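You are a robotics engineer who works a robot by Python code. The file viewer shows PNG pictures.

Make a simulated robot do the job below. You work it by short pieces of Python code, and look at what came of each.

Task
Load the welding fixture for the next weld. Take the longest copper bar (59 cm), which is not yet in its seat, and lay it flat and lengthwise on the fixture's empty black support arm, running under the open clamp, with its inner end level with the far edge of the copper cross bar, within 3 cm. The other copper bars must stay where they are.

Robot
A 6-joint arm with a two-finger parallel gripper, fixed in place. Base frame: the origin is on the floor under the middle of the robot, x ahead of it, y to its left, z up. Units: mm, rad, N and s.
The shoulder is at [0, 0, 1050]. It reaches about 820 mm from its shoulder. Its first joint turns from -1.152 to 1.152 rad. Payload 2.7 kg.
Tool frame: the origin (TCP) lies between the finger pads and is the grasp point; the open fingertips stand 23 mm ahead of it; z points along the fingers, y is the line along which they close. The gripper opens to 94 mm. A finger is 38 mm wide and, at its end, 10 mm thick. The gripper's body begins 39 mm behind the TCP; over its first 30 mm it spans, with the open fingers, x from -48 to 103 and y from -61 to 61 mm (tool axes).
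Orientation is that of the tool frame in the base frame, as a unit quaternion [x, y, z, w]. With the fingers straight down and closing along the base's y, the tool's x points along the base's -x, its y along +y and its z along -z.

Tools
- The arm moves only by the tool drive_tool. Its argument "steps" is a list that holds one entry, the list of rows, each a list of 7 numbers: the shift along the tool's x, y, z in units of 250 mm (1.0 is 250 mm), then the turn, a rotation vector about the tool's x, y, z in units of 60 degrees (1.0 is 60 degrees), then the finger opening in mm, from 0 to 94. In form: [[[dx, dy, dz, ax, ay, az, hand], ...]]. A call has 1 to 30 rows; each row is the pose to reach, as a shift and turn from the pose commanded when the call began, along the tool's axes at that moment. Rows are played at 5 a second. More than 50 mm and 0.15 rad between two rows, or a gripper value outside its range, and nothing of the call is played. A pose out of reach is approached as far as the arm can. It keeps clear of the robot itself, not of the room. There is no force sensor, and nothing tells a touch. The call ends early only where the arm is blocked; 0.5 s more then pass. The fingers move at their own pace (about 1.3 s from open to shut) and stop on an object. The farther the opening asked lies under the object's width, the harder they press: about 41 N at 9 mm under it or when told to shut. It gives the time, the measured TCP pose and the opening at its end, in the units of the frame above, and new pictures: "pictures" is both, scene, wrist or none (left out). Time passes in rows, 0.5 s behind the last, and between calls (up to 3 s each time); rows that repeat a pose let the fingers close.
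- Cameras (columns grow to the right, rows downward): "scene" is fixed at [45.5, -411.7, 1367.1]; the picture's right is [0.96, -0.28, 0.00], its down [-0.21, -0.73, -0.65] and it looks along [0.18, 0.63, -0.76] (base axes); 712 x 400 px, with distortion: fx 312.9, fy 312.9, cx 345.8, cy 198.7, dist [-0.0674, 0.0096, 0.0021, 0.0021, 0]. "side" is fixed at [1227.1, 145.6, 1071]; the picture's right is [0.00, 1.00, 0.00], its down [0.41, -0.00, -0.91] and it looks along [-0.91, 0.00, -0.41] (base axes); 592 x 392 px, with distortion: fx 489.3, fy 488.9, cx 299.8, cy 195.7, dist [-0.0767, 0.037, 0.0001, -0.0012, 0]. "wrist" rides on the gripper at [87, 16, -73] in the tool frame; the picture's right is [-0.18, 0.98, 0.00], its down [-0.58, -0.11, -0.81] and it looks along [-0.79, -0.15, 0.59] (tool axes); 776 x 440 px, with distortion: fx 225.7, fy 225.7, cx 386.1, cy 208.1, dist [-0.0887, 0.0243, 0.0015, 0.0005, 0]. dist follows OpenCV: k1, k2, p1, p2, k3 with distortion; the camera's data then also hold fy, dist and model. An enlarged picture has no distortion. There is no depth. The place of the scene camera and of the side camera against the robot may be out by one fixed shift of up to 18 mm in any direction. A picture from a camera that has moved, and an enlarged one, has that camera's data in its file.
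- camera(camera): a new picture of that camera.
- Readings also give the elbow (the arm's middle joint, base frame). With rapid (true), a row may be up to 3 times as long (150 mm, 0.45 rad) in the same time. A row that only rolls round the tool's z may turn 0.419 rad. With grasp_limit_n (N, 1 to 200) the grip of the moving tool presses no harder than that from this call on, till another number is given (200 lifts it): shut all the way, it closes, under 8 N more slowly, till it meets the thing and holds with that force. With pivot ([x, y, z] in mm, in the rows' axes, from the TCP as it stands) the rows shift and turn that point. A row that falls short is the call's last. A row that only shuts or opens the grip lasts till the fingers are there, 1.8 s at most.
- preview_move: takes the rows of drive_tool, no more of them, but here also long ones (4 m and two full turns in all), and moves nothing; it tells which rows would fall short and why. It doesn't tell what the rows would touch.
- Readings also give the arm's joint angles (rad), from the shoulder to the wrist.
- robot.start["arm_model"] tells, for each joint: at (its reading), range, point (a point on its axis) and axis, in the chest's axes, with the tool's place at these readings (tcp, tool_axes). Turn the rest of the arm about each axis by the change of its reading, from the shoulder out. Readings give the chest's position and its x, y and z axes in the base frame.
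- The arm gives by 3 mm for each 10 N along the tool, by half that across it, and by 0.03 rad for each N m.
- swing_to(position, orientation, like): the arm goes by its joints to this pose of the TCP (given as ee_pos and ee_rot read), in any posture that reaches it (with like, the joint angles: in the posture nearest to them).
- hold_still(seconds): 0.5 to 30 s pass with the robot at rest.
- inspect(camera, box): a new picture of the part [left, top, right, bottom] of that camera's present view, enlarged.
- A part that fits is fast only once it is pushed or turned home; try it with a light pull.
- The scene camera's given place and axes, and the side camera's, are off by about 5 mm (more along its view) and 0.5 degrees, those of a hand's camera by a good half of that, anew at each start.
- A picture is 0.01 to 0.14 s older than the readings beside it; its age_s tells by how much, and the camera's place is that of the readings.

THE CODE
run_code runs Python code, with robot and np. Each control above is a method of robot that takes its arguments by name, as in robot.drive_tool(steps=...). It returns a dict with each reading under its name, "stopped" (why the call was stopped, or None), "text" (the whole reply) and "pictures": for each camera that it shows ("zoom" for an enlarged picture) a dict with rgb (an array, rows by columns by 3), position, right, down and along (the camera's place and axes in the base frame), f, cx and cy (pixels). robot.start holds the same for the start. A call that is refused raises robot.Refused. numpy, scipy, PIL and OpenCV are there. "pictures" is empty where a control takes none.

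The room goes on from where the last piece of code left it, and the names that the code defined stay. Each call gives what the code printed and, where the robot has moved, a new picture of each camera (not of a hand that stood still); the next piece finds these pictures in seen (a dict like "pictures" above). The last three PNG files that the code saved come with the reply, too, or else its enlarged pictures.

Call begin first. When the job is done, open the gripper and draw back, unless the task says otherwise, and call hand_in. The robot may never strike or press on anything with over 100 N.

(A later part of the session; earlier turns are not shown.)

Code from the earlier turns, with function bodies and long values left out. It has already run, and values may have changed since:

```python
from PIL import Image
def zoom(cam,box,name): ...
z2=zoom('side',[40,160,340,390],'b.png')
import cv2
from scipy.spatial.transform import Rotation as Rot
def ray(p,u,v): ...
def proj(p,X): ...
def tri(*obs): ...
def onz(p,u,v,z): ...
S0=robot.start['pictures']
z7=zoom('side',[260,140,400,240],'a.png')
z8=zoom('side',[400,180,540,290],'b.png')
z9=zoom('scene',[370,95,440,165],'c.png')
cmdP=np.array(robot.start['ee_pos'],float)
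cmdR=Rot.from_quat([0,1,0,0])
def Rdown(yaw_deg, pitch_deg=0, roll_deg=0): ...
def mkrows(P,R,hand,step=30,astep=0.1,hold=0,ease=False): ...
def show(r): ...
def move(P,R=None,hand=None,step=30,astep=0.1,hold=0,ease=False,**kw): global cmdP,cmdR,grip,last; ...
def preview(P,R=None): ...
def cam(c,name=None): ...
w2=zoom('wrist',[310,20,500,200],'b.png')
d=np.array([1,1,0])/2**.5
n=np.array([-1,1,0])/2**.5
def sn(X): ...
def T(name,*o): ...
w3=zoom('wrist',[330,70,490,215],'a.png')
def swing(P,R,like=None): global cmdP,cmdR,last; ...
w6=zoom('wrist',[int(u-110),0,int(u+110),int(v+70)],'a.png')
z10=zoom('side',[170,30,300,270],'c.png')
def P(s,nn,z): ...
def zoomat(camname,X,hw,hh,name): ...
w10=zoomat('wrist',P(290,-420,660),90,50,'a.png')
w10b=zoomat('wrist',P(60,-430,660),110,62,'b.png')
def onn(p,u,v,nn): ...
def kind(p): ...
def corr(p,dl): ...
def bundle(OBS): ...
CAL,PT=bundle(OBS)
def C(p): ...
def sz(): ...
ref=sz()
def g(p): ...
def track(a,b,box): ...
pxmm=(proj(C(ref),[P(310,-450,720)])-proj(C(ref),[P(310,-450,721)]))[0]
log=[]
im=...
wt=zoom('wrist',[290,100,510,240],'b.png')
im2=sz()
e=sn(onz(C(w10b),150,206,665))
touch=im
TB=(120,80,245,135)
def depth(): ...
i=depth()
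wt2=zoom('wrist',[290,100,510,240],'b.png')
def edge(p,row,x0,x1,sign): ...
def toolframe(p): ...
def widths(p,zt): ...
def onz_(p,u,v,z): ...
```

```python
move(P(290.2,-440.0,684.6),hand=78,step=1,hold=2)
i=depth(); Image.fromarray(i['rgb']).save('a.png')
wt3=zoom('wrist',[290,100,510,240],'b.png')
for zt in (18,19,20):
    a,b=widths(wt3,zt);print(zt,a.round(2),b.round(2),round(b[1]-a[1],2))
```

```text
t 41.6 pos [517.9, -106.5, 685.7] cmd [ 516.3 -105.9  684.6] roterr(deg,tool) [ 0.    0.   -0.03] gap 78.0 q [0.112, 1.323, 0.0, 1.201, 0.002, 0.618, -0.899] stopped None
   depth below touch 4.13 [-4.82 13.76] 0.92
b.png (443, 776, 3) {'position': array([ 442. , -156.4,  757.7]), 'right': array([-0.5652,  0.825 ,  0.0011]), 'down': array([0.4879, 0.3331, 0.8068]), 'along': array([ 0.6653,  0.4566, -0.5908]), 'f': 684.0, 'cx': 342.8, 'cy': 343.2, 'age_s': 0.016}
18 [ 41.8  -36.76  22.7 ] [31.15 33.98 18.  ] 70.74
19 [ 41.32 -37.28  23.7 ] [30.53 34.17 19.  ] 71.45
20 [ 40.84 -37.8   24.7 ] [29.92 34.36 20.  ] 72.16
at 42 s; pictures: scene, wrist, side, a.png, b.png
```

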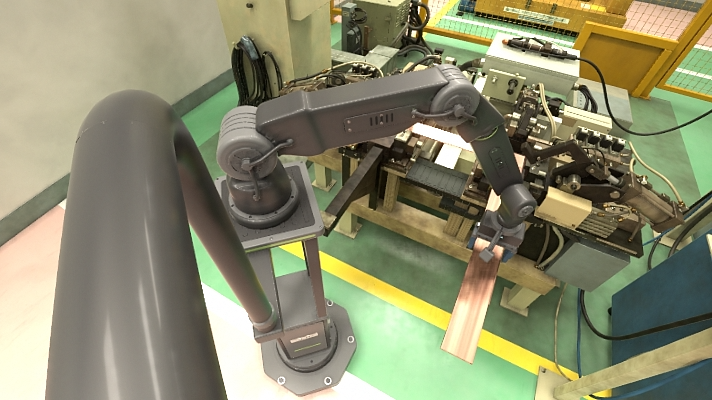

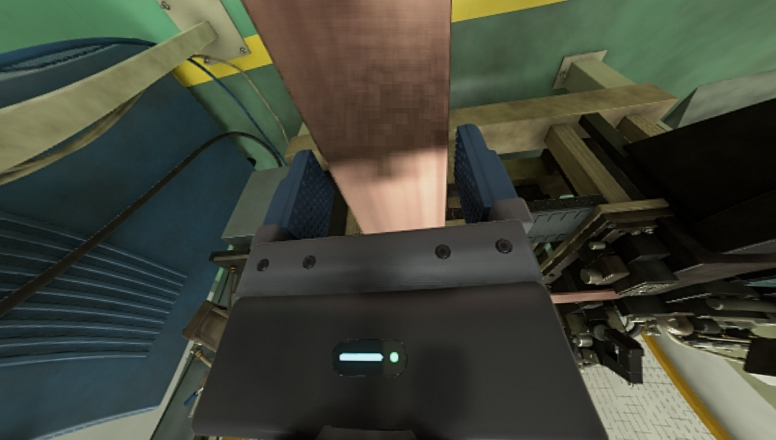

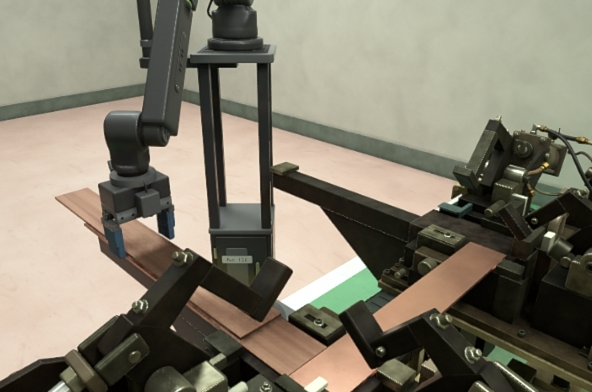

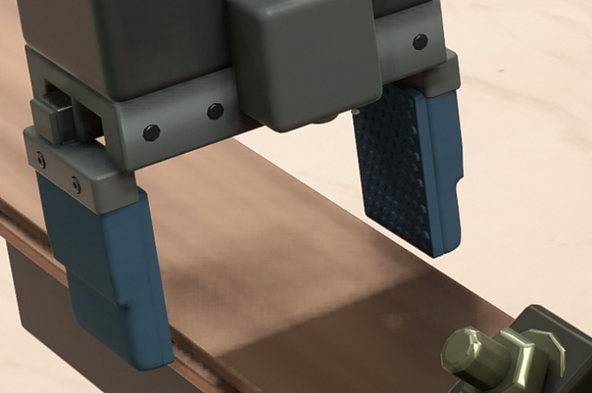

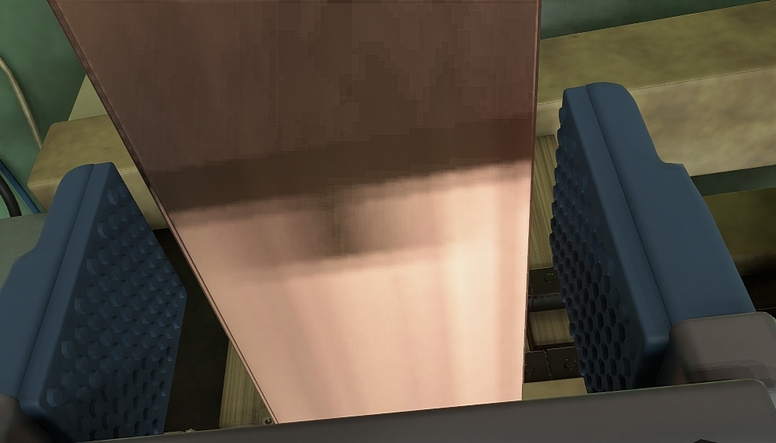

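```python
move(cmdP,hand=72,hold=2)
move(cmdP,hand=45,hold=6)
i=depth(); Image.fromarray(i['rgb']).save('a.png')
wt4=zoom('wrist',[290,100,510,240],'b.png')
c14=zoomat('scene',P(290,-439,670),55,31,'c.png')
```

```text
t 42.8 pos [517.9, -106.5, 685.7] cmd [ 516.3 -105.9  684.6] roterr(deg,tool) [ 0.    0.   -0.03] gap 71.9 q [0.112, 1.323, 0.0, 1.201, 0.002, 0.618, -0.899] stopped None
t 44.8 pos [517.5, -106.1, 685.6] cmd [ 516.3 -105.9  684.6] roterr(deg,tool) [-0.15  0.06 -0.03] gap 68.5 q [0.11, 1.323, 0.0, 1.201, 0.002, 0.62, -0.899] stopped None
   depth below touch 4.1 [-3.02 13.66] 0.921
b.png (443, 776, 3) {'position': array([ 441.8, -156.1,  757.7]), 'right': array([-0.565 ,  0.8251,  0.0028]), 'down': array([0.4893, 0.3323, 0.8063]), 'along': array([ 0.6643,  0.457 , -0.5915]), 'f': 684.0, 'cx': 342.8, 'cy': 343.2, 'age_s': 0.018}
c.png (398, 712, 3) {'position': array([  45.5, -411.7, 1367.1]), 'right': array([ 0.9609, -0.277 ,  0.    ]), 'down': array([-0.2094, -0.7265, -0.6544]), 'along': array([ 0.1813,  0.6288, -0.7561]), 'f': 1942.4, 'cx': -530.6, 'cy': -125.5, 'age_s': 0.025}
at 45 s; pictures: scene, wrist, side, a.png, b.png, c.png
```

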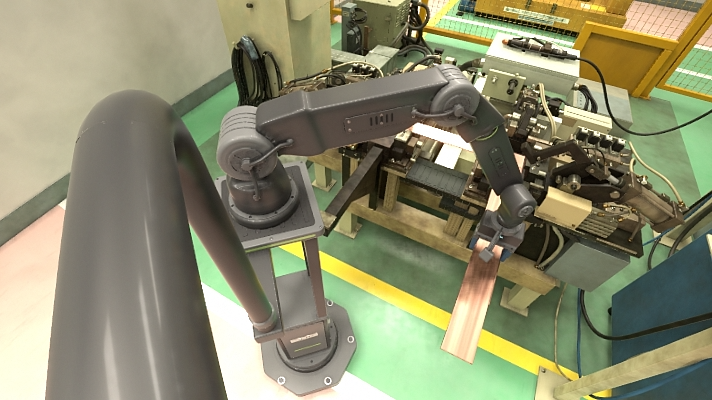

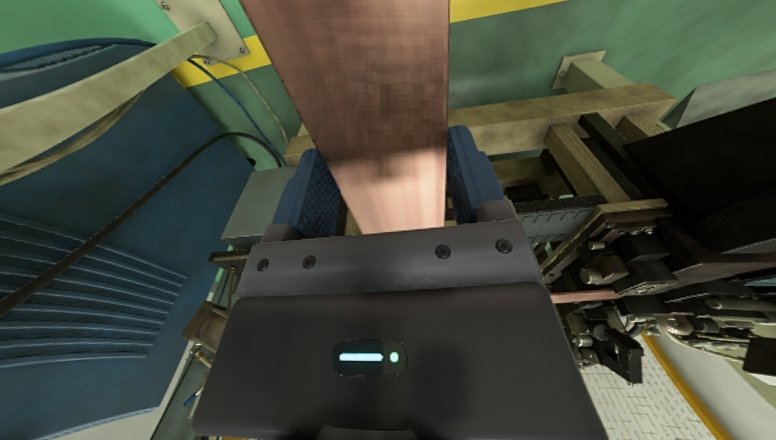

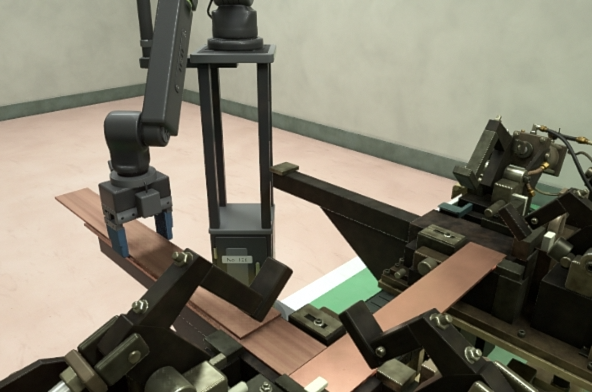

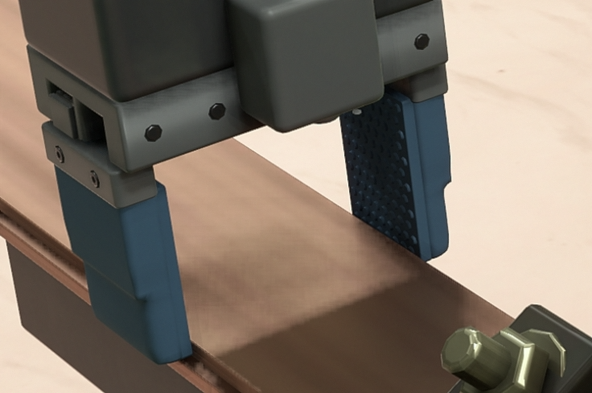

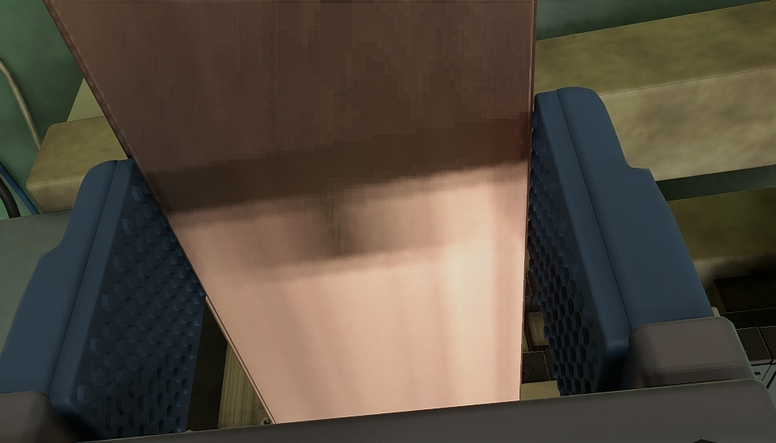

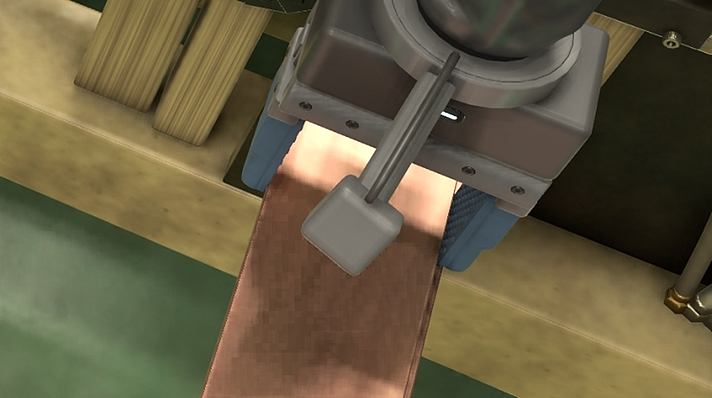

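```python
G=cmdP.copy()
move(G+[0,0,6],step=1,hold=1)
i=depth()
move(G+[0,0,12],step=1,hold=1)
i=depth(); Image.fromarray(i['rgb']).save('a.png')
wt5=zoom('wrist',[290,100,510,240],'b.png')
s15=zoom('side',[40,160,340,390],'c.png')
```

```text
t 46.3 pos [514.5, -106.4, 685.5] cmd [ 516.3 -105.9  690.6] roterr(deg,tool) [-0.26  0.02 -0.03] gap 68.5 q [0.11, 1.319, 0.0, 1.211, 0.002, 0.614, -0.899] stopped None
   depth below touch 3.25 [-0.15 10.84] 0.931
t 48.0 pos [515.1, -105.6, 696.0] cmd [ 516.3 -105.9  696.6] roterr(deg,tool) [-0.15  0.06 -0.03] gap 68.5 q [0.11, 1.288, 0.0, 1.232, 0.002, 0.623, -0.897] stopped None
   depth below touch -8.62 [ -6.78 -28.76] 0.945
b.png (443, 776, 3) {'position': array([ 441.8, -155.2,  770.6]), 'right': array([-0.5663,  0.8241,  0.0026]), 'down': array([0.4883, 0.333 , 0.8066]), 'along': array([ 0.6639,  0.4581, -0.591 ]), 'f': 684.0, 'cx': 342.8, 'cy': 343.2, 'age_s': 0.02}
c.png (393, 592, 3) {'position': array([1227.1,  145.6, 1071. ]), 'right': array([0.0026, 1.    , 0.    ]), 'down': array([ 0.4072, -0.0011, -0.9133]), 'along': array([-0.9133,  0.0024, -0.4072]), 'f': 813.7, 'cx': 483.6, 'cy': 60.5, 'age_s': 0.027}
at 48 s; pictures: scene, wrist, side, a.png, b.png, c.png
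```

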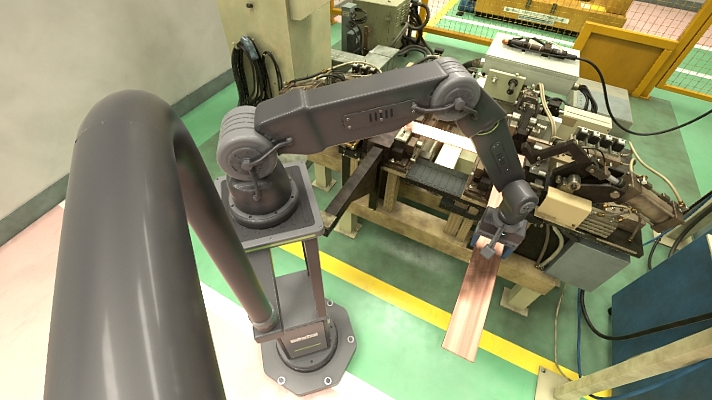

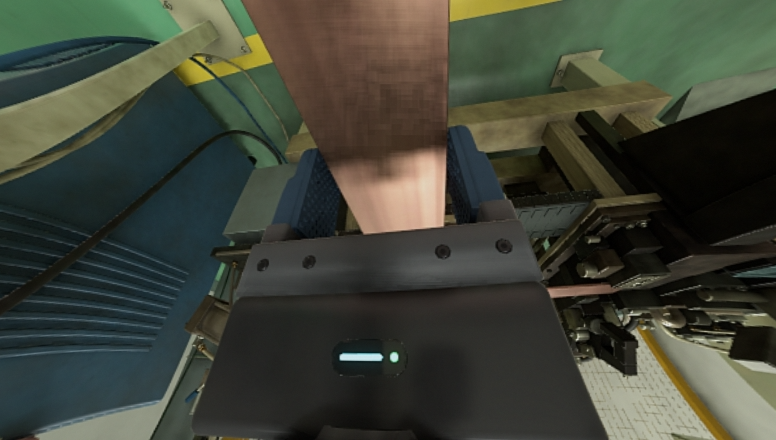

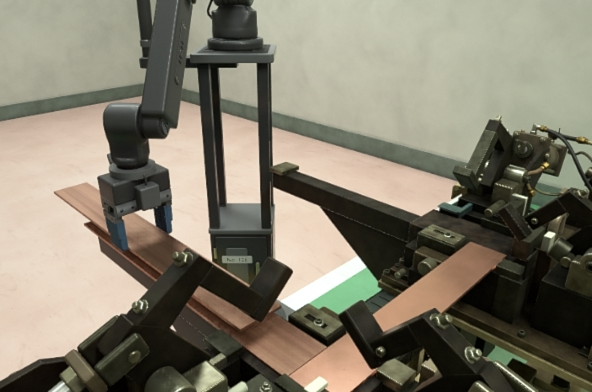

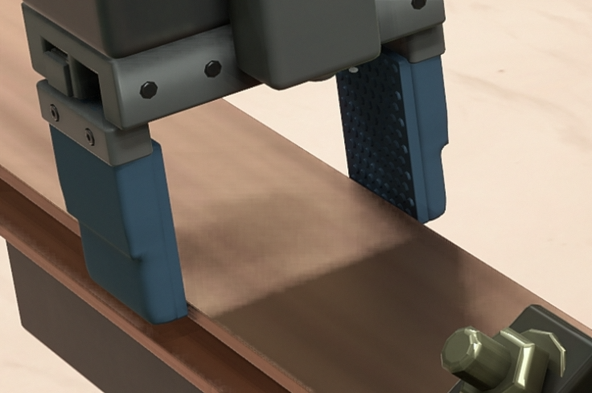

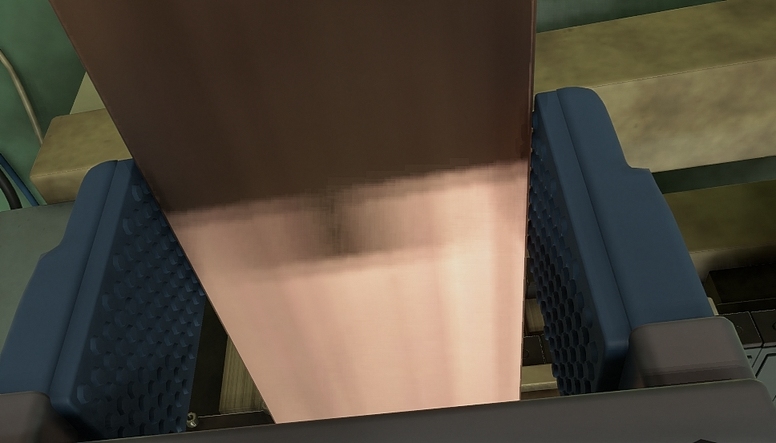

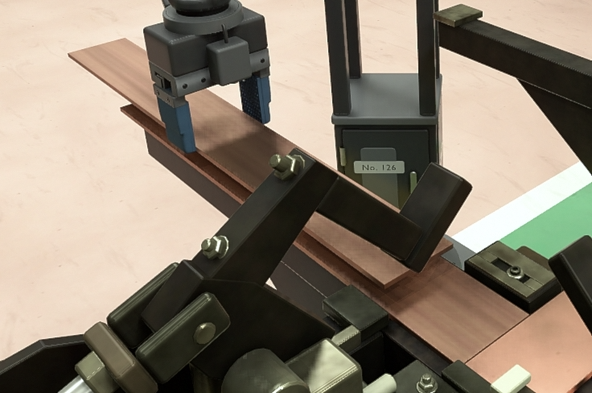

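```python
def barin(p):
    q=toolframe(p); L=[];Rr=[]
    for row in list(range(6,80,4)):
        xl=edge(p,row,10,130,1); xr=edge(p,row,500,560,-1)
        L.append(xl);Rr.append(xr)
    return round(np.mean(L),2),round(np.mean(Rr),2)
print(barin(wt4),barin(wt5))
robot.hold_still(seconds=5)
wt6=zoom('wrist',[290,100,510,240],'b.png');print(barin(wt6))
s16=zoom('side',[40,160,340,390],'c.png')
print(track(s15,s16,(60,30,135,75)),track(s15,s16,(365,275,400,300)),track(z2,s16,(110,102,150,135)))
```

```text
(np.float64(64.61), np.float64(534.63)) (np.float64(66.17), np.float64(534.48))
b.png (443, 776, 3) {'position': array([ 442. , -155.2,  770.7]), 'right': array([-0.5664,  0.8241,  0.0021]), 'down': array([0.4878, 0.3333, 0.8068]), 'along': array([ 0.6642,  0.458 , -0.5907]), 'f': 684.0, 'cx': 342.8, 'cy': 343.2, 'age_s': 0.024}
(np.float64(66.14), np.float64(534.46))
c.png (393, 592, 3) {'position': array([1227.1,  145.6, 1071. ]), 'right': array([0.0026, 1.    , 0.    ]), 'down': array([ 0.4072, -0.0011, -0.9133]), 'along': array([-0.9133,  0.0024, -0.4072]), 'f': 813.7, 'cx': 483.6, 'cy': 60.5, 'age_s': 0.031}
(array([-0.17905965,  0.09674659]), np.float32(0.99708706)) (array([-0.09356179,  0.03689757]), np.float32(0.99810934)) (array([0.59270275, 0.10811689]), np.float32(0.8116683))
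at 53 s; pictures: scene, wrist, side, b.png, c.png
```

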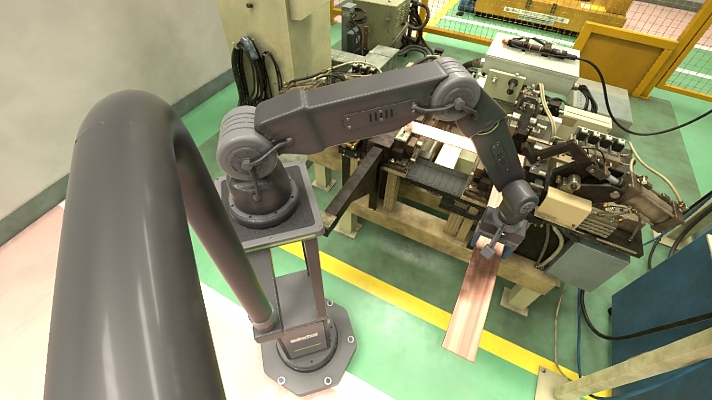

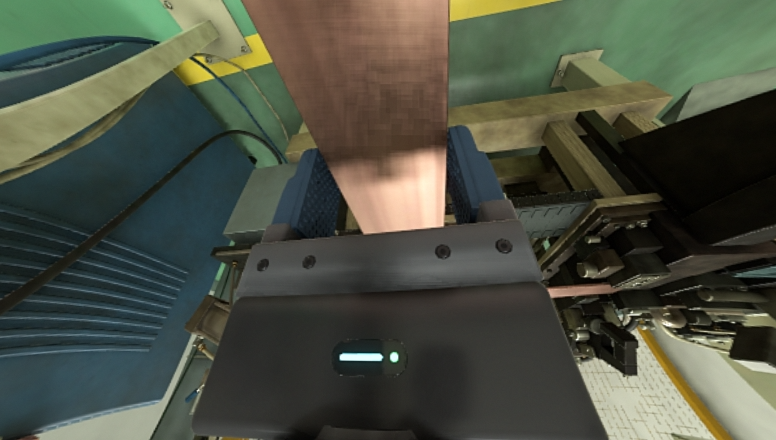

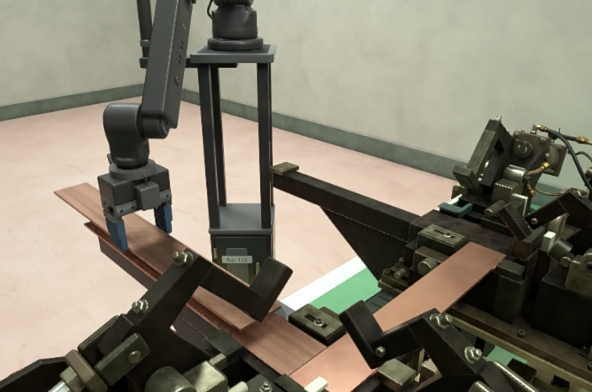

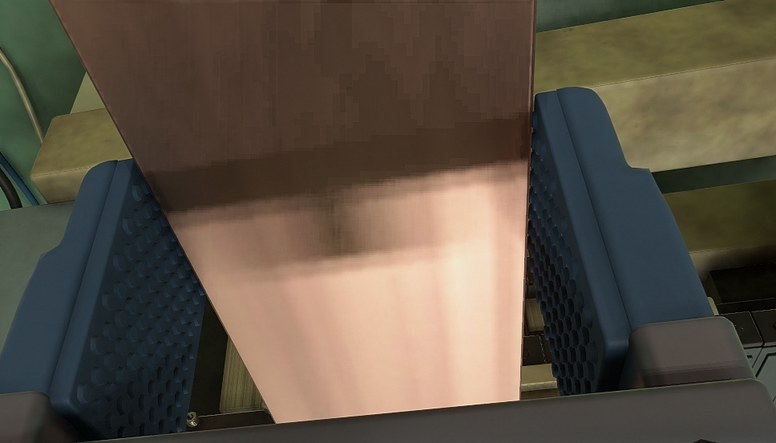

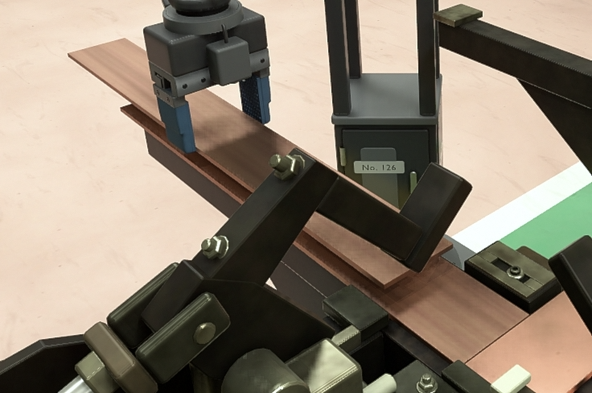

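```python
def onx(p,u,v,x):
    o,r=ray(p,u,v);return (o+r*(x-o[0])/r[0]).round(1)
print('post',onx(C(z10),246,200,77),onx(C(z10),355,200,77), onx(C(z7),60,150,77))
T('foot',(C(w6),365,361),(C(z10),355,323));T('foot2',(C(w6),327,357),(C(z10),340,325));T('foot3',(C(w6),166,331),(C(z10),271,325))
print('stop base',sn(onz(C(w2),364,290,655)),sn(onz(C(z8),442,274,655)),sn(onz(C(w3),358,311,655)))
T('stop top',(C(w2),366,331),(C(z8),452,205))
T('clamp low far',(C(z8),472,217),(C(z9),228,123))
print('clamp on s=640',[sn((lambda o,r:o+r*(640-o@d)/(r@d))(*ray(C(z8),u,v))) for u,v in((472,217),(515,185),(392,112),(437,83))])
sv=(cmdP.copy(),cmdR)
for p in [P(290,-440,720),P(425,-220,720),P(425,-8,720),P(430,-8,678)]:
    preview(p)
```

```text
post [ 77.  -81.6 671.9] [ 77.   83.5 672.3] [ 77.   79.4 601.8]
foot [ 80.7  79.8 463.5] s,n,z [113.5  -0.6 463.5] [0.2, 0.2]
foot2 [ 78.9  54.7 459. ] s,n,z [ 94.5 -17.1 459. ] [0.4, 0.4]
foot3 [ 75.6 -57.8 457.3] s,n,z [ 12.6 -94.3 457.3] [0.4, 0.4]
stop base [724.8 -32.1 655. ] [735.5 -34.6 655. ] [737.  -33.3 655. ]
stop top [542.  495.2 689.9] s,n,z [733.4 -33.1 689.9] [0.5, 0.5]
clamp low far [471.4 544.5 646.3] s,n,z [718.3  51.7 646.3] [3.4, 3.4]
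clamp on s=640 [array([640. , 303.1, 511. ]), array([640. , 378.2, 506.1]), array([640. , 128.5, 648.1]), array([640. , 189.3, 645.9])]
every row is in reach
every row is in reach
every row is in reach
every row is in reach
at 53 s; pictures: scene, wrist, side
```

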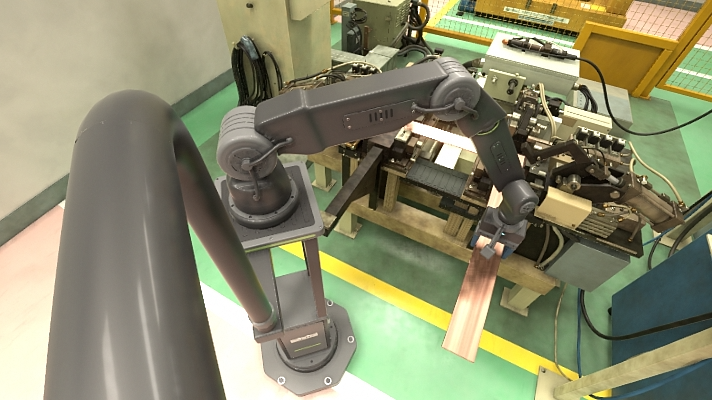

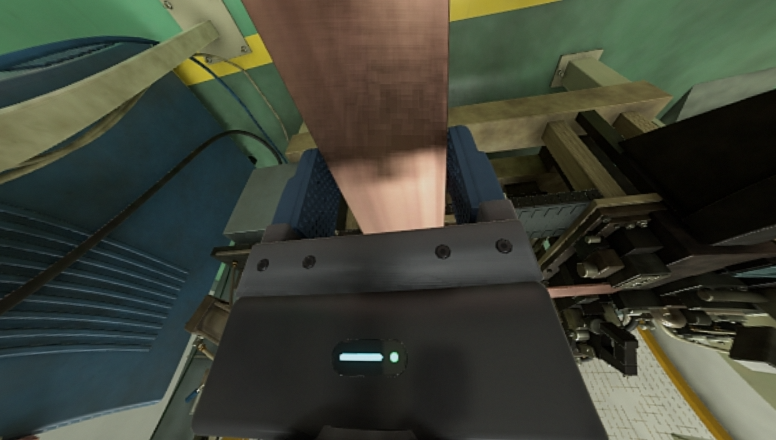

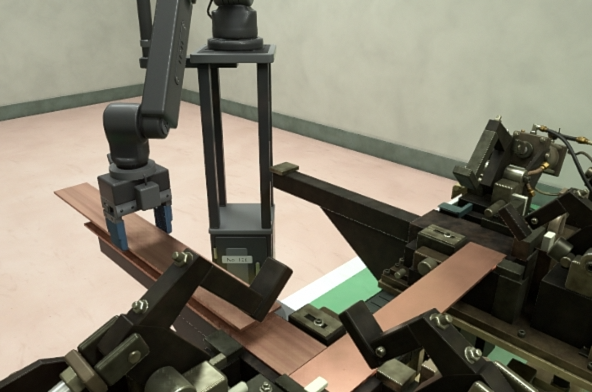

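```python
for nn in (-60,-80,-100):
    print(nn,[onn(C(z8),u,v,nn) for u,v in((472,217),(515,185),(392,112),(437,83))])
z11=zoom('scene',[370,55,480,145],'a.png')
z12=zoom('scene',[470,80,570,175],'b.png')
z13=zoom('side',[320,280,500,392],'c.png')
```

```text
-60 [array([750.6, -60. , 701.2]), array([764.6, -60. , 722.3]), array([708.7, -60. , 737.1]), array([725. , -60. , 756.6])]
-80 [array([756.6, -80. , 711.7]), array([770.3, -80. , 732.2]), array([716. , -80. , 746.6]), array([731.9, -80. , 765.5])]
-100 [array([ 762.7, -100. ,  722.2]), array([ 776., -100.,  742.]), array([ 723.3, -100. ,  756. ]), array([ 738.7, -100. ,  774.4])]
a.png (398, 712, 3) {'position': array([  45.8, -411.8, 1367. ]), 'right': array([ 9.609e-01, -2.770e-01, -2.000e-04]), 'down': array([-0.2096, -0.7265, -0.6544]), 'along': array([ 0.1811,  0.6289, -0.7561]), 'f': 1324.5, 'cx': 13.4, 'cy': 625.9, 'age_s': 0.031}
b.png (398, 712, 3) {'position': array([  45.8, -411.8, 1367. ]), 'right': array([ 9.609e-01, -2.770e-01, -2.000e-04]), 'down': array([-0.2096, -0.7265, -0.6544]), 'along': array([ 0.1811,  0.6289, -0.7561]), 'f': 1240.1, 'cx': -355.1, 'cy': 492.8, 'age_s': 0.031}
c.png (393, 592, 3) {'position': array([1227.1,  145.6, 1071. ]), 'right': array([0.0026, 1.    , 0.    ]), 'down': array([ 0.4072, -0.0011, -0.9133]), 'along': array([-0.9133,  0.0024, -0.4072]), 'f': 1566.5, 'cx': -64.8, 'cy': -261.1, 'age_s': 0.031}
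at 53 s; pictures: a.png, b.png, c.png
```

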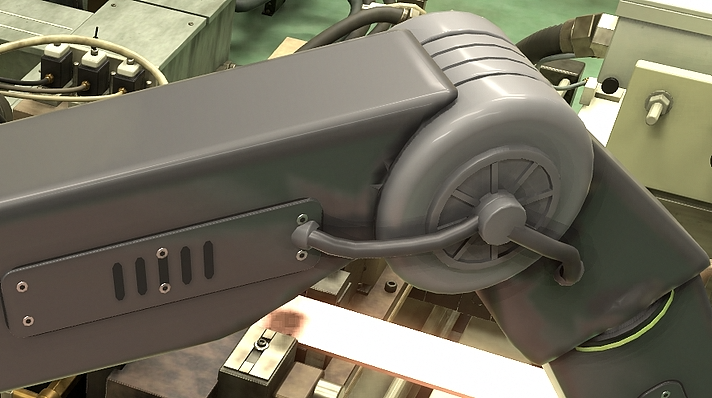

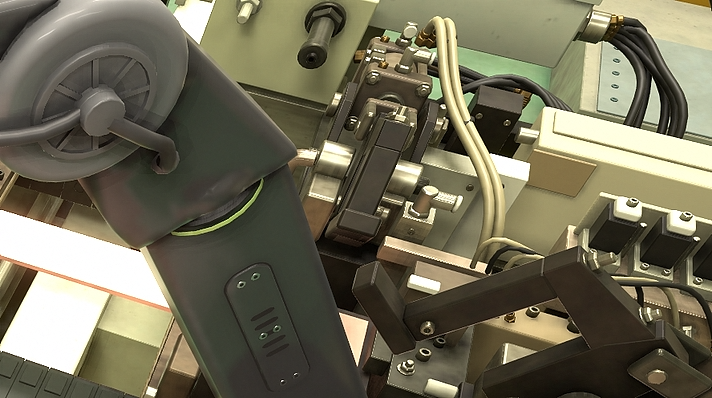

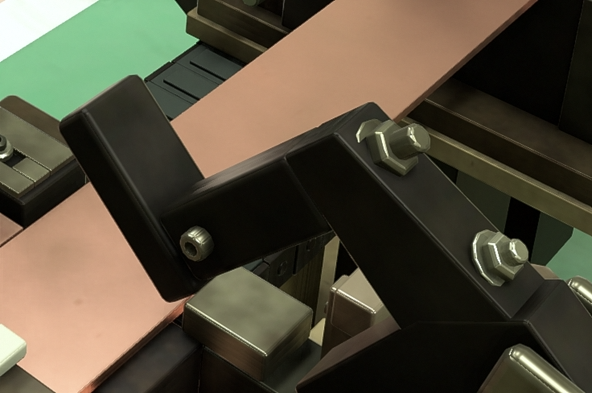

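```python
def ons(p,u,v,s):
    o,r=ray(p,u,v);return sn(o+r*(s-o@d)/(r@d))
for s in (715,740):
    print('L w2',s,[ons(C(w2),u,v,s) for u,v in((289,380),(331,375),(294,405))])
    print('L w3',s,[ons(C(w3),u,v,s) for u,v in((298,398),(331,394),(300,432))])
    print('R sc',s,[ons(C(z12),u,v,s) for u,v in((334,228),(371,238),(343,210),(380,220))])
for nn in (-385,-400,-415):
    print(nn,[onn(C(z13),u,v,nn) for u,v in((60,122),(90,105),(135,75),(170,300))])
def crop(p,box,k=4):
    return np.array(Image.fromarray(p['rgb']).crop(box).resize(((box[2]-box[0])*k,(box[3]-box[1])*k),Image.BICUBIC))
Image.fromarray((255*(crop(w2,(250,280,480,443))/255.)**0.6).astype(np.uint8)).save('a.png')
Image.fromarray((255*(crop(w3,(250,280,480,443))/255.)**0.6).astype(np.uint8)).save('b.png')
```

```text
L w2 715 [array([715. , -80.2, 748.6]), array([715. , -53.3, 749.4]), array([715. , -75.6, 770.6])]
L w3 715 [array([715. , -78.1, 727.5]), array([715. , -55.1, 727.4]), array([715. , -77.9, 752.2])]
R sc 715 [array([ 715. , -416.7,  753.4]), array([ 715. , -444.6,  753.8]), array([ 715. , -416.6,  770.8]), array([ 715. , -444.1,  771.1])]
L w2 740 [array([740. , -89. , 722.2]), array([740., -59., 723.]), array([740. , -83.9, 746.6])]
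L w3 740 [array([740. , -82.6, 717.4]), array([740. , -58.2, 717.4]), array([740. , -82.4, 743.6])]
R sc 740 [array([ 740. , -419.1,  737.7]), array([ 740. , -447.6,  738.1]), array([ 740. , -418.9,  755.6]), array([ 740. , -447.1,  755.8])]
-385 [array([ 663.5, -385. ,  695.9]), array([ 677.1, -385. ,  711. ]), array([ 696.1, -385. ,  734.1]), array([ 718.4, -385. ,  646.4])]
-400 [array([ 675.6, -400. ,  710.8]), array([ 688.6, -400. ,  725.3]), array([ 706.8, -400. ,  747.5]), array([ 728.3, -400. ,  663.4])]
-415 [array([ 687.7, -415. ,  725.8]), array([ 700.1, -415. ,  739.7]), array([ 717.6, -415. ,  760.9]), array([ 738.1, -415. ,  680.3])]
at 53 s; pictures: a.png, b.png
```

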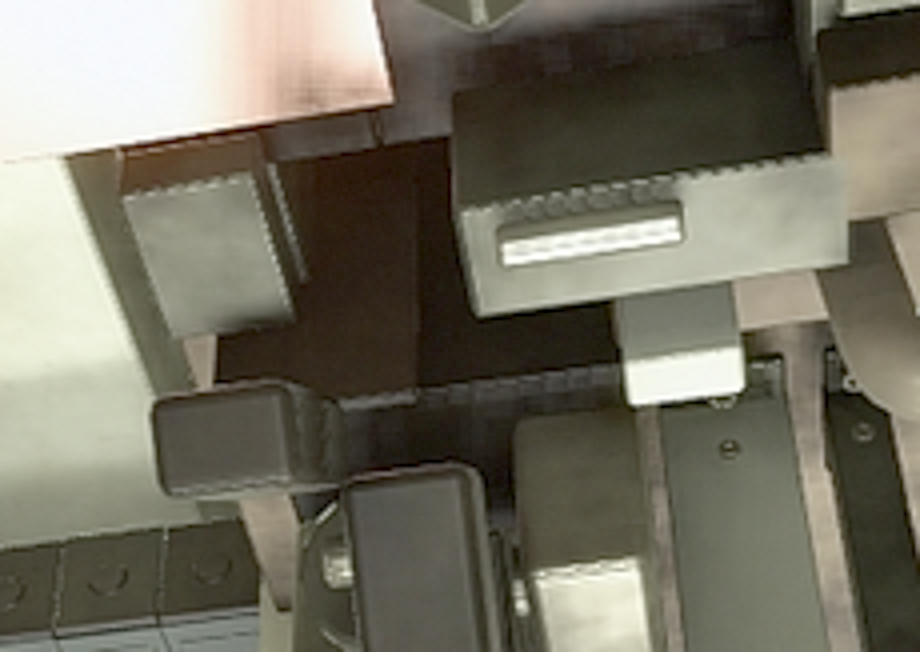

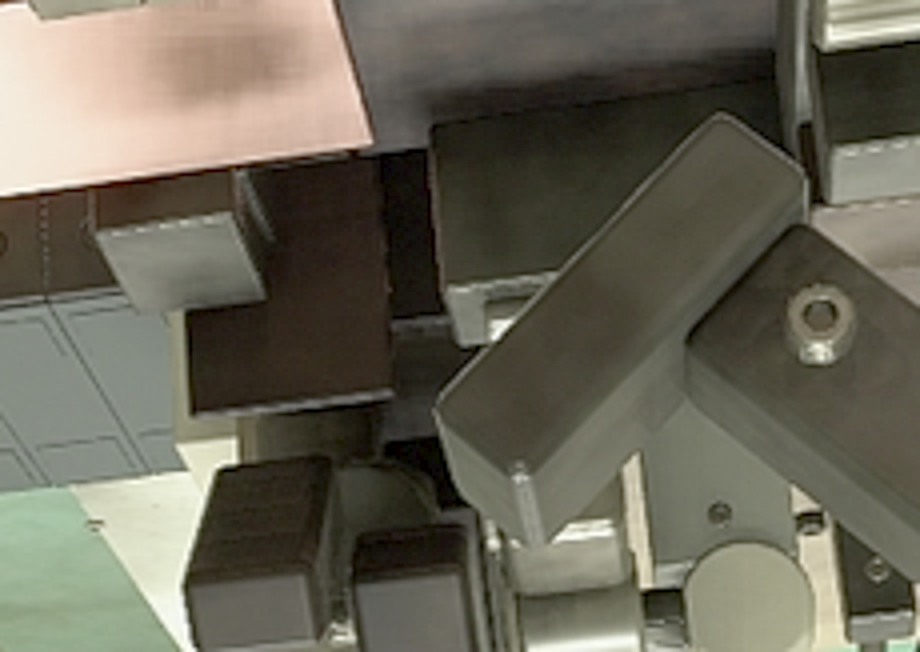

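```python
move(P(290.2,-440,719),step=3,ease=True)
move(P(330,-330,719),step=8,ease=True)
wa=zoom('wrist',[290,100,510,240],'b.png');print(barin(wa))
move(P(420,-210,719),step=9,ease=True)
wa=zoom('wrist',[290,100,510,240],'b.png');print(barin(wa))
s17=zoom('side',[150,130,540,390],'c.png')
```

```text
t 55.9 pos [515.8, -105.8, 718.2] cmd [ 516.3 -105.9  719. ] roterr(deg,tool) [-0.11 -0.04 -0.18] gap 68.5 q [0.11, 1.23, 0.0, 1.271, 0.002, 0.642, -0.897] stopped None
t 60.9 pos [467.3, 0.4, 718.8] cmd [466.7   0.  719. ] roterr(deg,tool) [-0.11 -0.04 -0.18] gap 68.5 q [-0.105, 1.112, 0.0, 1.578, 0.002, 0.452, -0.684] stopped None
b.png (443, 776, 3) {'position': array([393.5, -49.9, 791.5]), 'right': array([-0.566 ,  0.8244,  0.0014]), 'down': array([0.4884, 0.3339, 0.8061]), 'along': array([ 0.6642,  0.4569, -0.5917]), 'f': 684.0, 'cx': 342.8, 'cy': 343.2, 'age_s': 0.029}
(np.float64(65.73), np.float64(534.38))
t 66.6 pos [445.2, 148.5, 719.0] cmd [445.5 148.5 719. ] roterr(deg,tool) [ 0.    0.   -0.03] gap 68.5 q [-0.426, 1.115, 0.0, 1.567, 0.002, 0.461, -0.361] stopped None
b.png (443, 776, 3) {'position': array([370.3,  99.8, 791.9]), 'right': array([-5.652e-01,  8.249e-01, -1.000e-04]), 'down': array([0.4882, 0.3345, 0.8061]), 'along': array([ 0.6649,  0.4556, -0.5918]), 'f': 684.0, 'cx': 342.8, 'cy': 343.2, 'age_s': 0.033}
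(np.float64(58.07), np.float64(535.14))
c.png (393, 592, 3) {'position': array([1227.1,  145.6, 1071. ]), 'right': array([0.0026, 1.    , 0.    ]), 'down': array([ 0.4072, -0.0011, -0.9133]), 'along': array([-0.9133,  0.0024, -0.4072]), 'f': 719.7, 'cx': 226.1, 'cy': 98.5, 'age_s': 0.04}
at 67 s; pictures: scene, wrist, side, b.png, c.png
```

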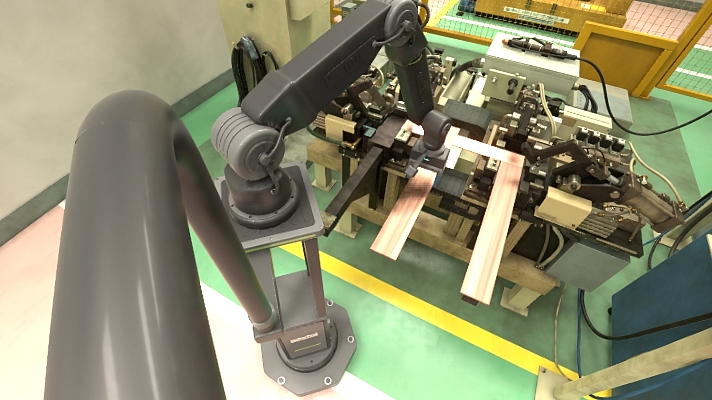

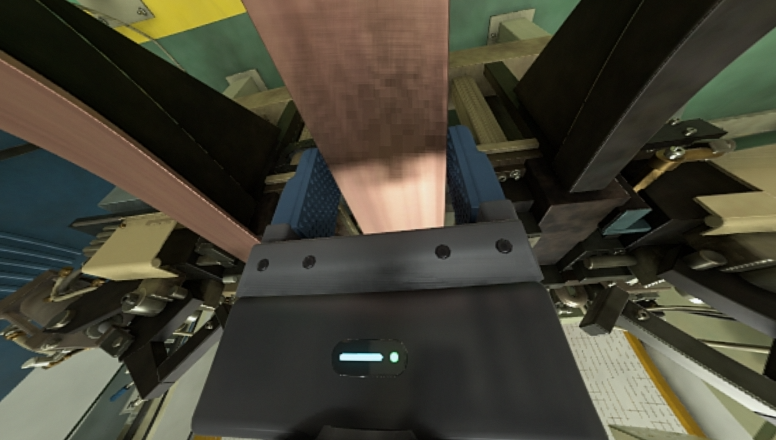

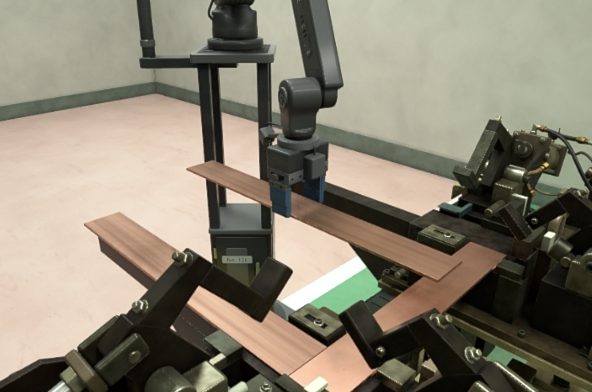

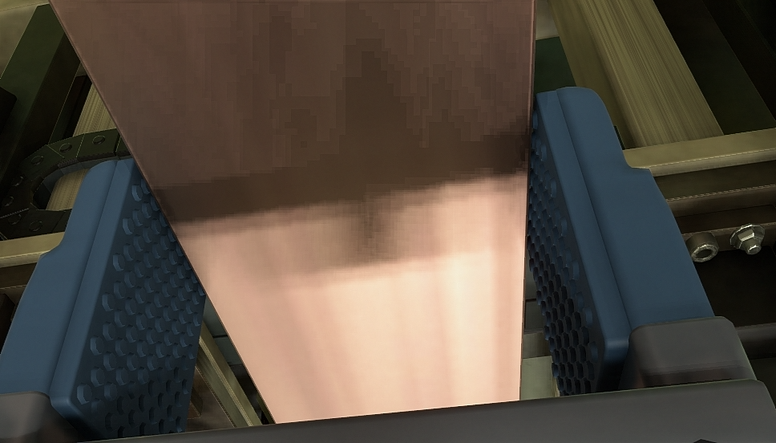

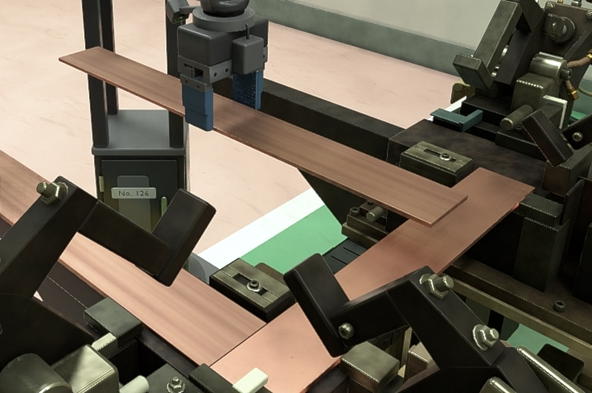

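```python
from PIL import ImageDraw
def barcorners(s,nn,z,yaw=0):
    Rz=Rot.from_euler('z',yaw,degrees=True)
    return np.array([P(s,nn,z-19.2)+Rz.apply(a*294.6*d+b*34.1*n) for a,b in((-1,1),(-1,-1),(1,-1),(1,1))])
def overlay(p,pts,name):
    im=Image.fromarray(p['rgb']).copy();dr=ImageDraw.Draw(im)
    uv=proj(C(p),pts)
    for u,v in uv: dr.ellipse([u-2,v-2,u+2,v+2],outline=(0,255,255))
    im.save(name);print(uv.round(1))
bc=barcorners(420,-209.6,719)
a=zoomat('side',bc[2:].mean(0),50,33,'a.png');overlay(a,bc[2:],'a.png')
b=zoomat('side',bc[:2].mean(0),50,33,'b.png');overlay(b,bc[:2],'b.png')
c=zoomat('scene',bc[:2].mean(0),90,50,'c.png');overlay(c,bc[:2],'c.png')
```

```text
a.png (393, 592, 3) {'position': array([1227.1,  145.6, 1071. ]), 'right': array([0.0026, 1.    , 0.    ]), 'down': array([ 0.4072, -0.0011, -0.9133]), 'along': array([-0.9133,  0.0024, -0.4072]), 'f': 2813.5, 'cx': -579.0, 'cy': -242.7, 'age_s': 0.04}
[[219.5 254.4]
 [364.4 141.6]]
b.png (393, 592, 3) {'position': array([1227.1,  145.6, 1071. ]), 'right': array([0.0026, 1.    , 0.    ]), 'down': array([ 0.4072, -0.0011, -0.9133]), 'along': array([-0.9133,  0.0024, -0.4072]), 'f': 2867.8, 'cx': 866.3, 'cy': 371.8, 'age_s': 0.04}
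[[356.7 161.6]
 [199.6 207.9]]
c.png (398, 712, 3) {'position': array([  45.7, -411.7, 1367.1]), 'right': array([ 9.609e-01, -2.770e-01, -2.000e-04]), 'down': array([-0.2096, -0.7266, -0.6544]), 'along': array([ 0.1811,  0.6288, -0.7562]), 'f': 1221.9, 'cx': 216.1, 'cy': -27.7, 'age_s': 0.041}
[[307.4 169.3]
 [406.7 215.2]]
at 67 s; pictures: a.png, b.png, c.png
```

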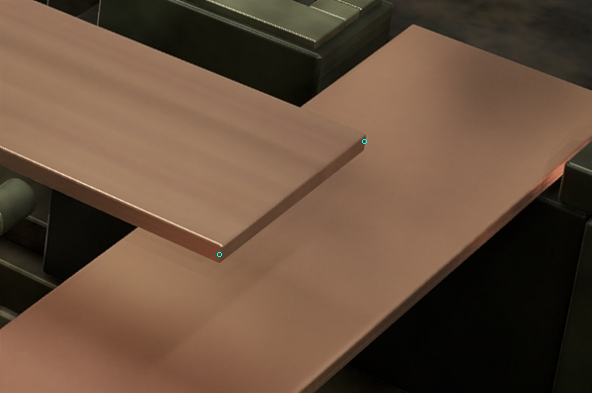

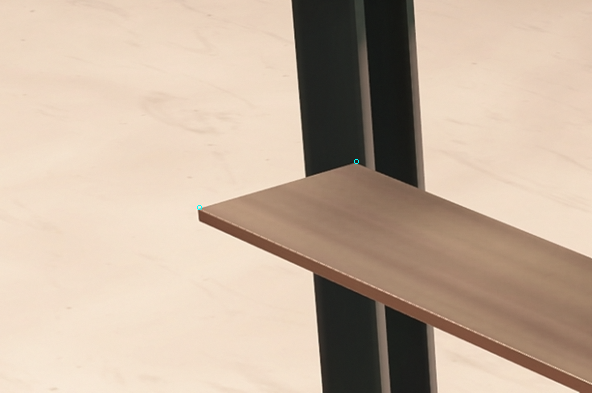

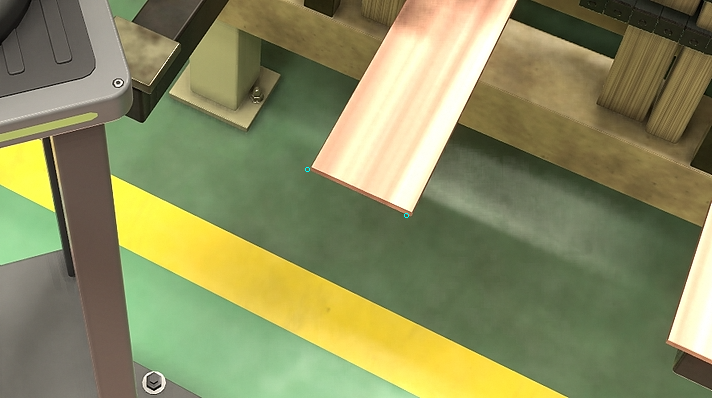

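```python
move(P(427,-85,717),step=8,ease=True)
bc=barcorners(427,-84.6,717)
a=zoomat('side',bc[2:].mean(0),70,46,'a.png');overlay(a,bc[2:],'a.png')
b=zoomat('side',bc[:2].mean(0),50,33,'b.png');overlay(b,bc[:2],'b.png')
c=zoomat('scene',bc[:2].mean(0),70,40,'c.png');overlay(c,bc[:2],'c.png')
```

```text
t 71.9 pos [361.4, 241.6, 717.5] cmd [362.  241.8 717. ] roterr(deg,tool) [ 0.    0.   -0.03] gap 68.5 q [-0.7, 1.07, 0.0, 1.714, 0.002, 0.358, -0.089] stopped None
a.png (393, 592, 3) {'position': array([1227.1,  145.6, 1071. ]), 'right': array([0.0026, 1.    , 0.    ]), 'down': array([ 0.4072, -0.0011, -0.9133]), 'along': array([-0.9133,  0.0024, -0.4072]), 'f': 1986.8, 'cx': -507.2, 'cy': 3.7, 'age_s': 0.044}
[[252.1 227.9]
 [332.7 163.6]]
b.png (393, 592, 3) {'position': array([1227.1,  145.6, 1071. ]), 'right': array([0.0026, 1.    , 0.    ]), 'down': array([ 0.4072, -0.0011, -0.9133]), 'along': array([-0.9133,  0.0024, -0.4072]), 'f': 2884.7, 'cx': 590.4, 'cy': 443.3, 'age_s': 0.044}
[[347.4 164.7]
 [211.4 205.2]]
c.png (398, 712, 3) {'position': array([  45.7, -411.6, 1367.1]), 'right': array([ 9.609e-01, -2.770e-01, -1.000e-04]), 'down': array([-0.2096, -0.7266, -0.6543]), 'along': array([ 0.1812,  0.6288, -0.7562]), 'f': 1543.7, 'cx': 395.6, 'cy': 23.3, 'age_s': 0.044}
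[[305.3 166.7]
 [418.1 218.6]]
at 72 s; pictures: scene, wrist, side, a.png, b.png, c.png
```

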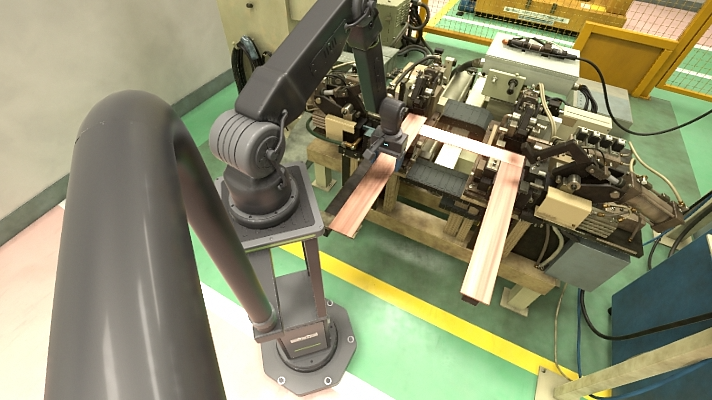

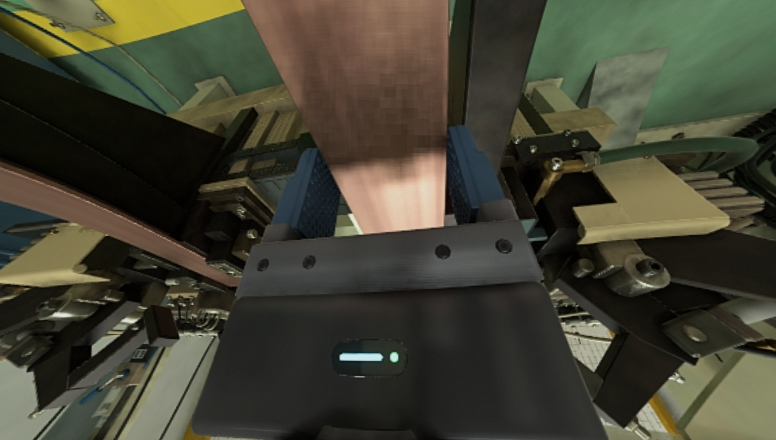

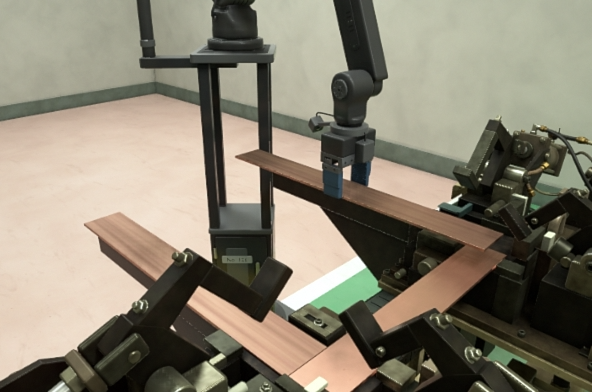

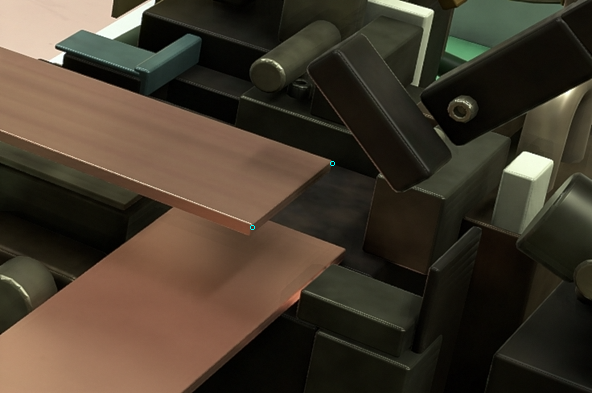

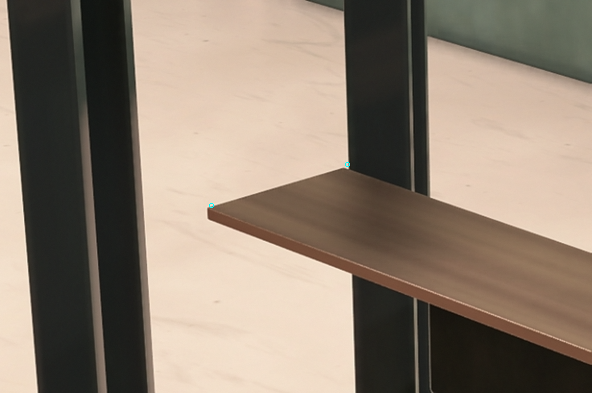

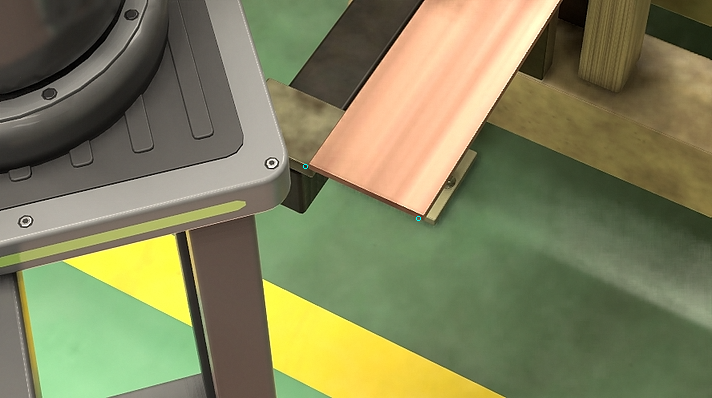

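```python
move(P(427,-8,715),step=5,ease=True)
bc=barcorners(427,-7.6,715)
a=zoomat('side',bc[2:].mean(0)-d*40,70,46,'a.png');overlay(a,bc[2:],'a.png')
b=zoomat('side',bc[:2].mean(0),50,33,'b.png');overlay(b,bc[:2],'b.png')
c=zoomat('scene',bc[2:].mean(0)-d*80,60,34,'c.png');overlay(c,bc[2:],'c.png')
```

```text
t 77.2 pos [306.8, 296.3, 713.9] cmd [307.6 296.3 715. ] roterr(deg,tool) [ 0.    0.   -0.03] gap 68.5 q [-0.881, 1.066, 0.0, 1.745, 0.002, 0.33, 0.093] stopped None
a.png (393, 592, 3) {'position': array([1227.1,  145.6, 1071. ]), 'right': array([0.0026, 1.    , 0.    ]), 'down': array([ 0.4072, -0.0011, -0.9133]), 'along': array([-0.9133,  0.0024, -0.4072]), 'f': 1992.6, 'cx': -496.6, 'cy': 99.1, 'age_s': 0.014}
[[354.5 256.3]
 [425.4 199.5]]
b.png (393, 592, 3) {'position': array([1227.1,  145.6, 1071. ]), 'right': array([0.0026, 1.    , 0.    ]), 'down': array([ 0.4072, -0.0011, -0.9133]), 'along': array([-0.9133,  0.0024, -0.4072]), 'f': 2887.1, 'cx': 448.5, 'cy': 484.7, 'age_s': 0.014}
[[346.7 168.2]
 [222.2 205.6]]
c.png (398, 712, 3) {'position': array([  45.7, -411.6, 1367.1]), 'right': array([ 9.609e-01, -2.770e-01, -1.000e-04]), 'down': array([-0.2095, -0.7266, -0.6543]), 'along': array([ 0.1812,  0.6287, -0.7562]), 'f': 1782.2, 'cx': 106.3, 'cy': 635.5, 'age_s': 0.048}
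[[457.  150.8]
 [360.8 122.2]]
at 77 s; pictures: scene, wrist, side, a.png, b.png, c.png
```

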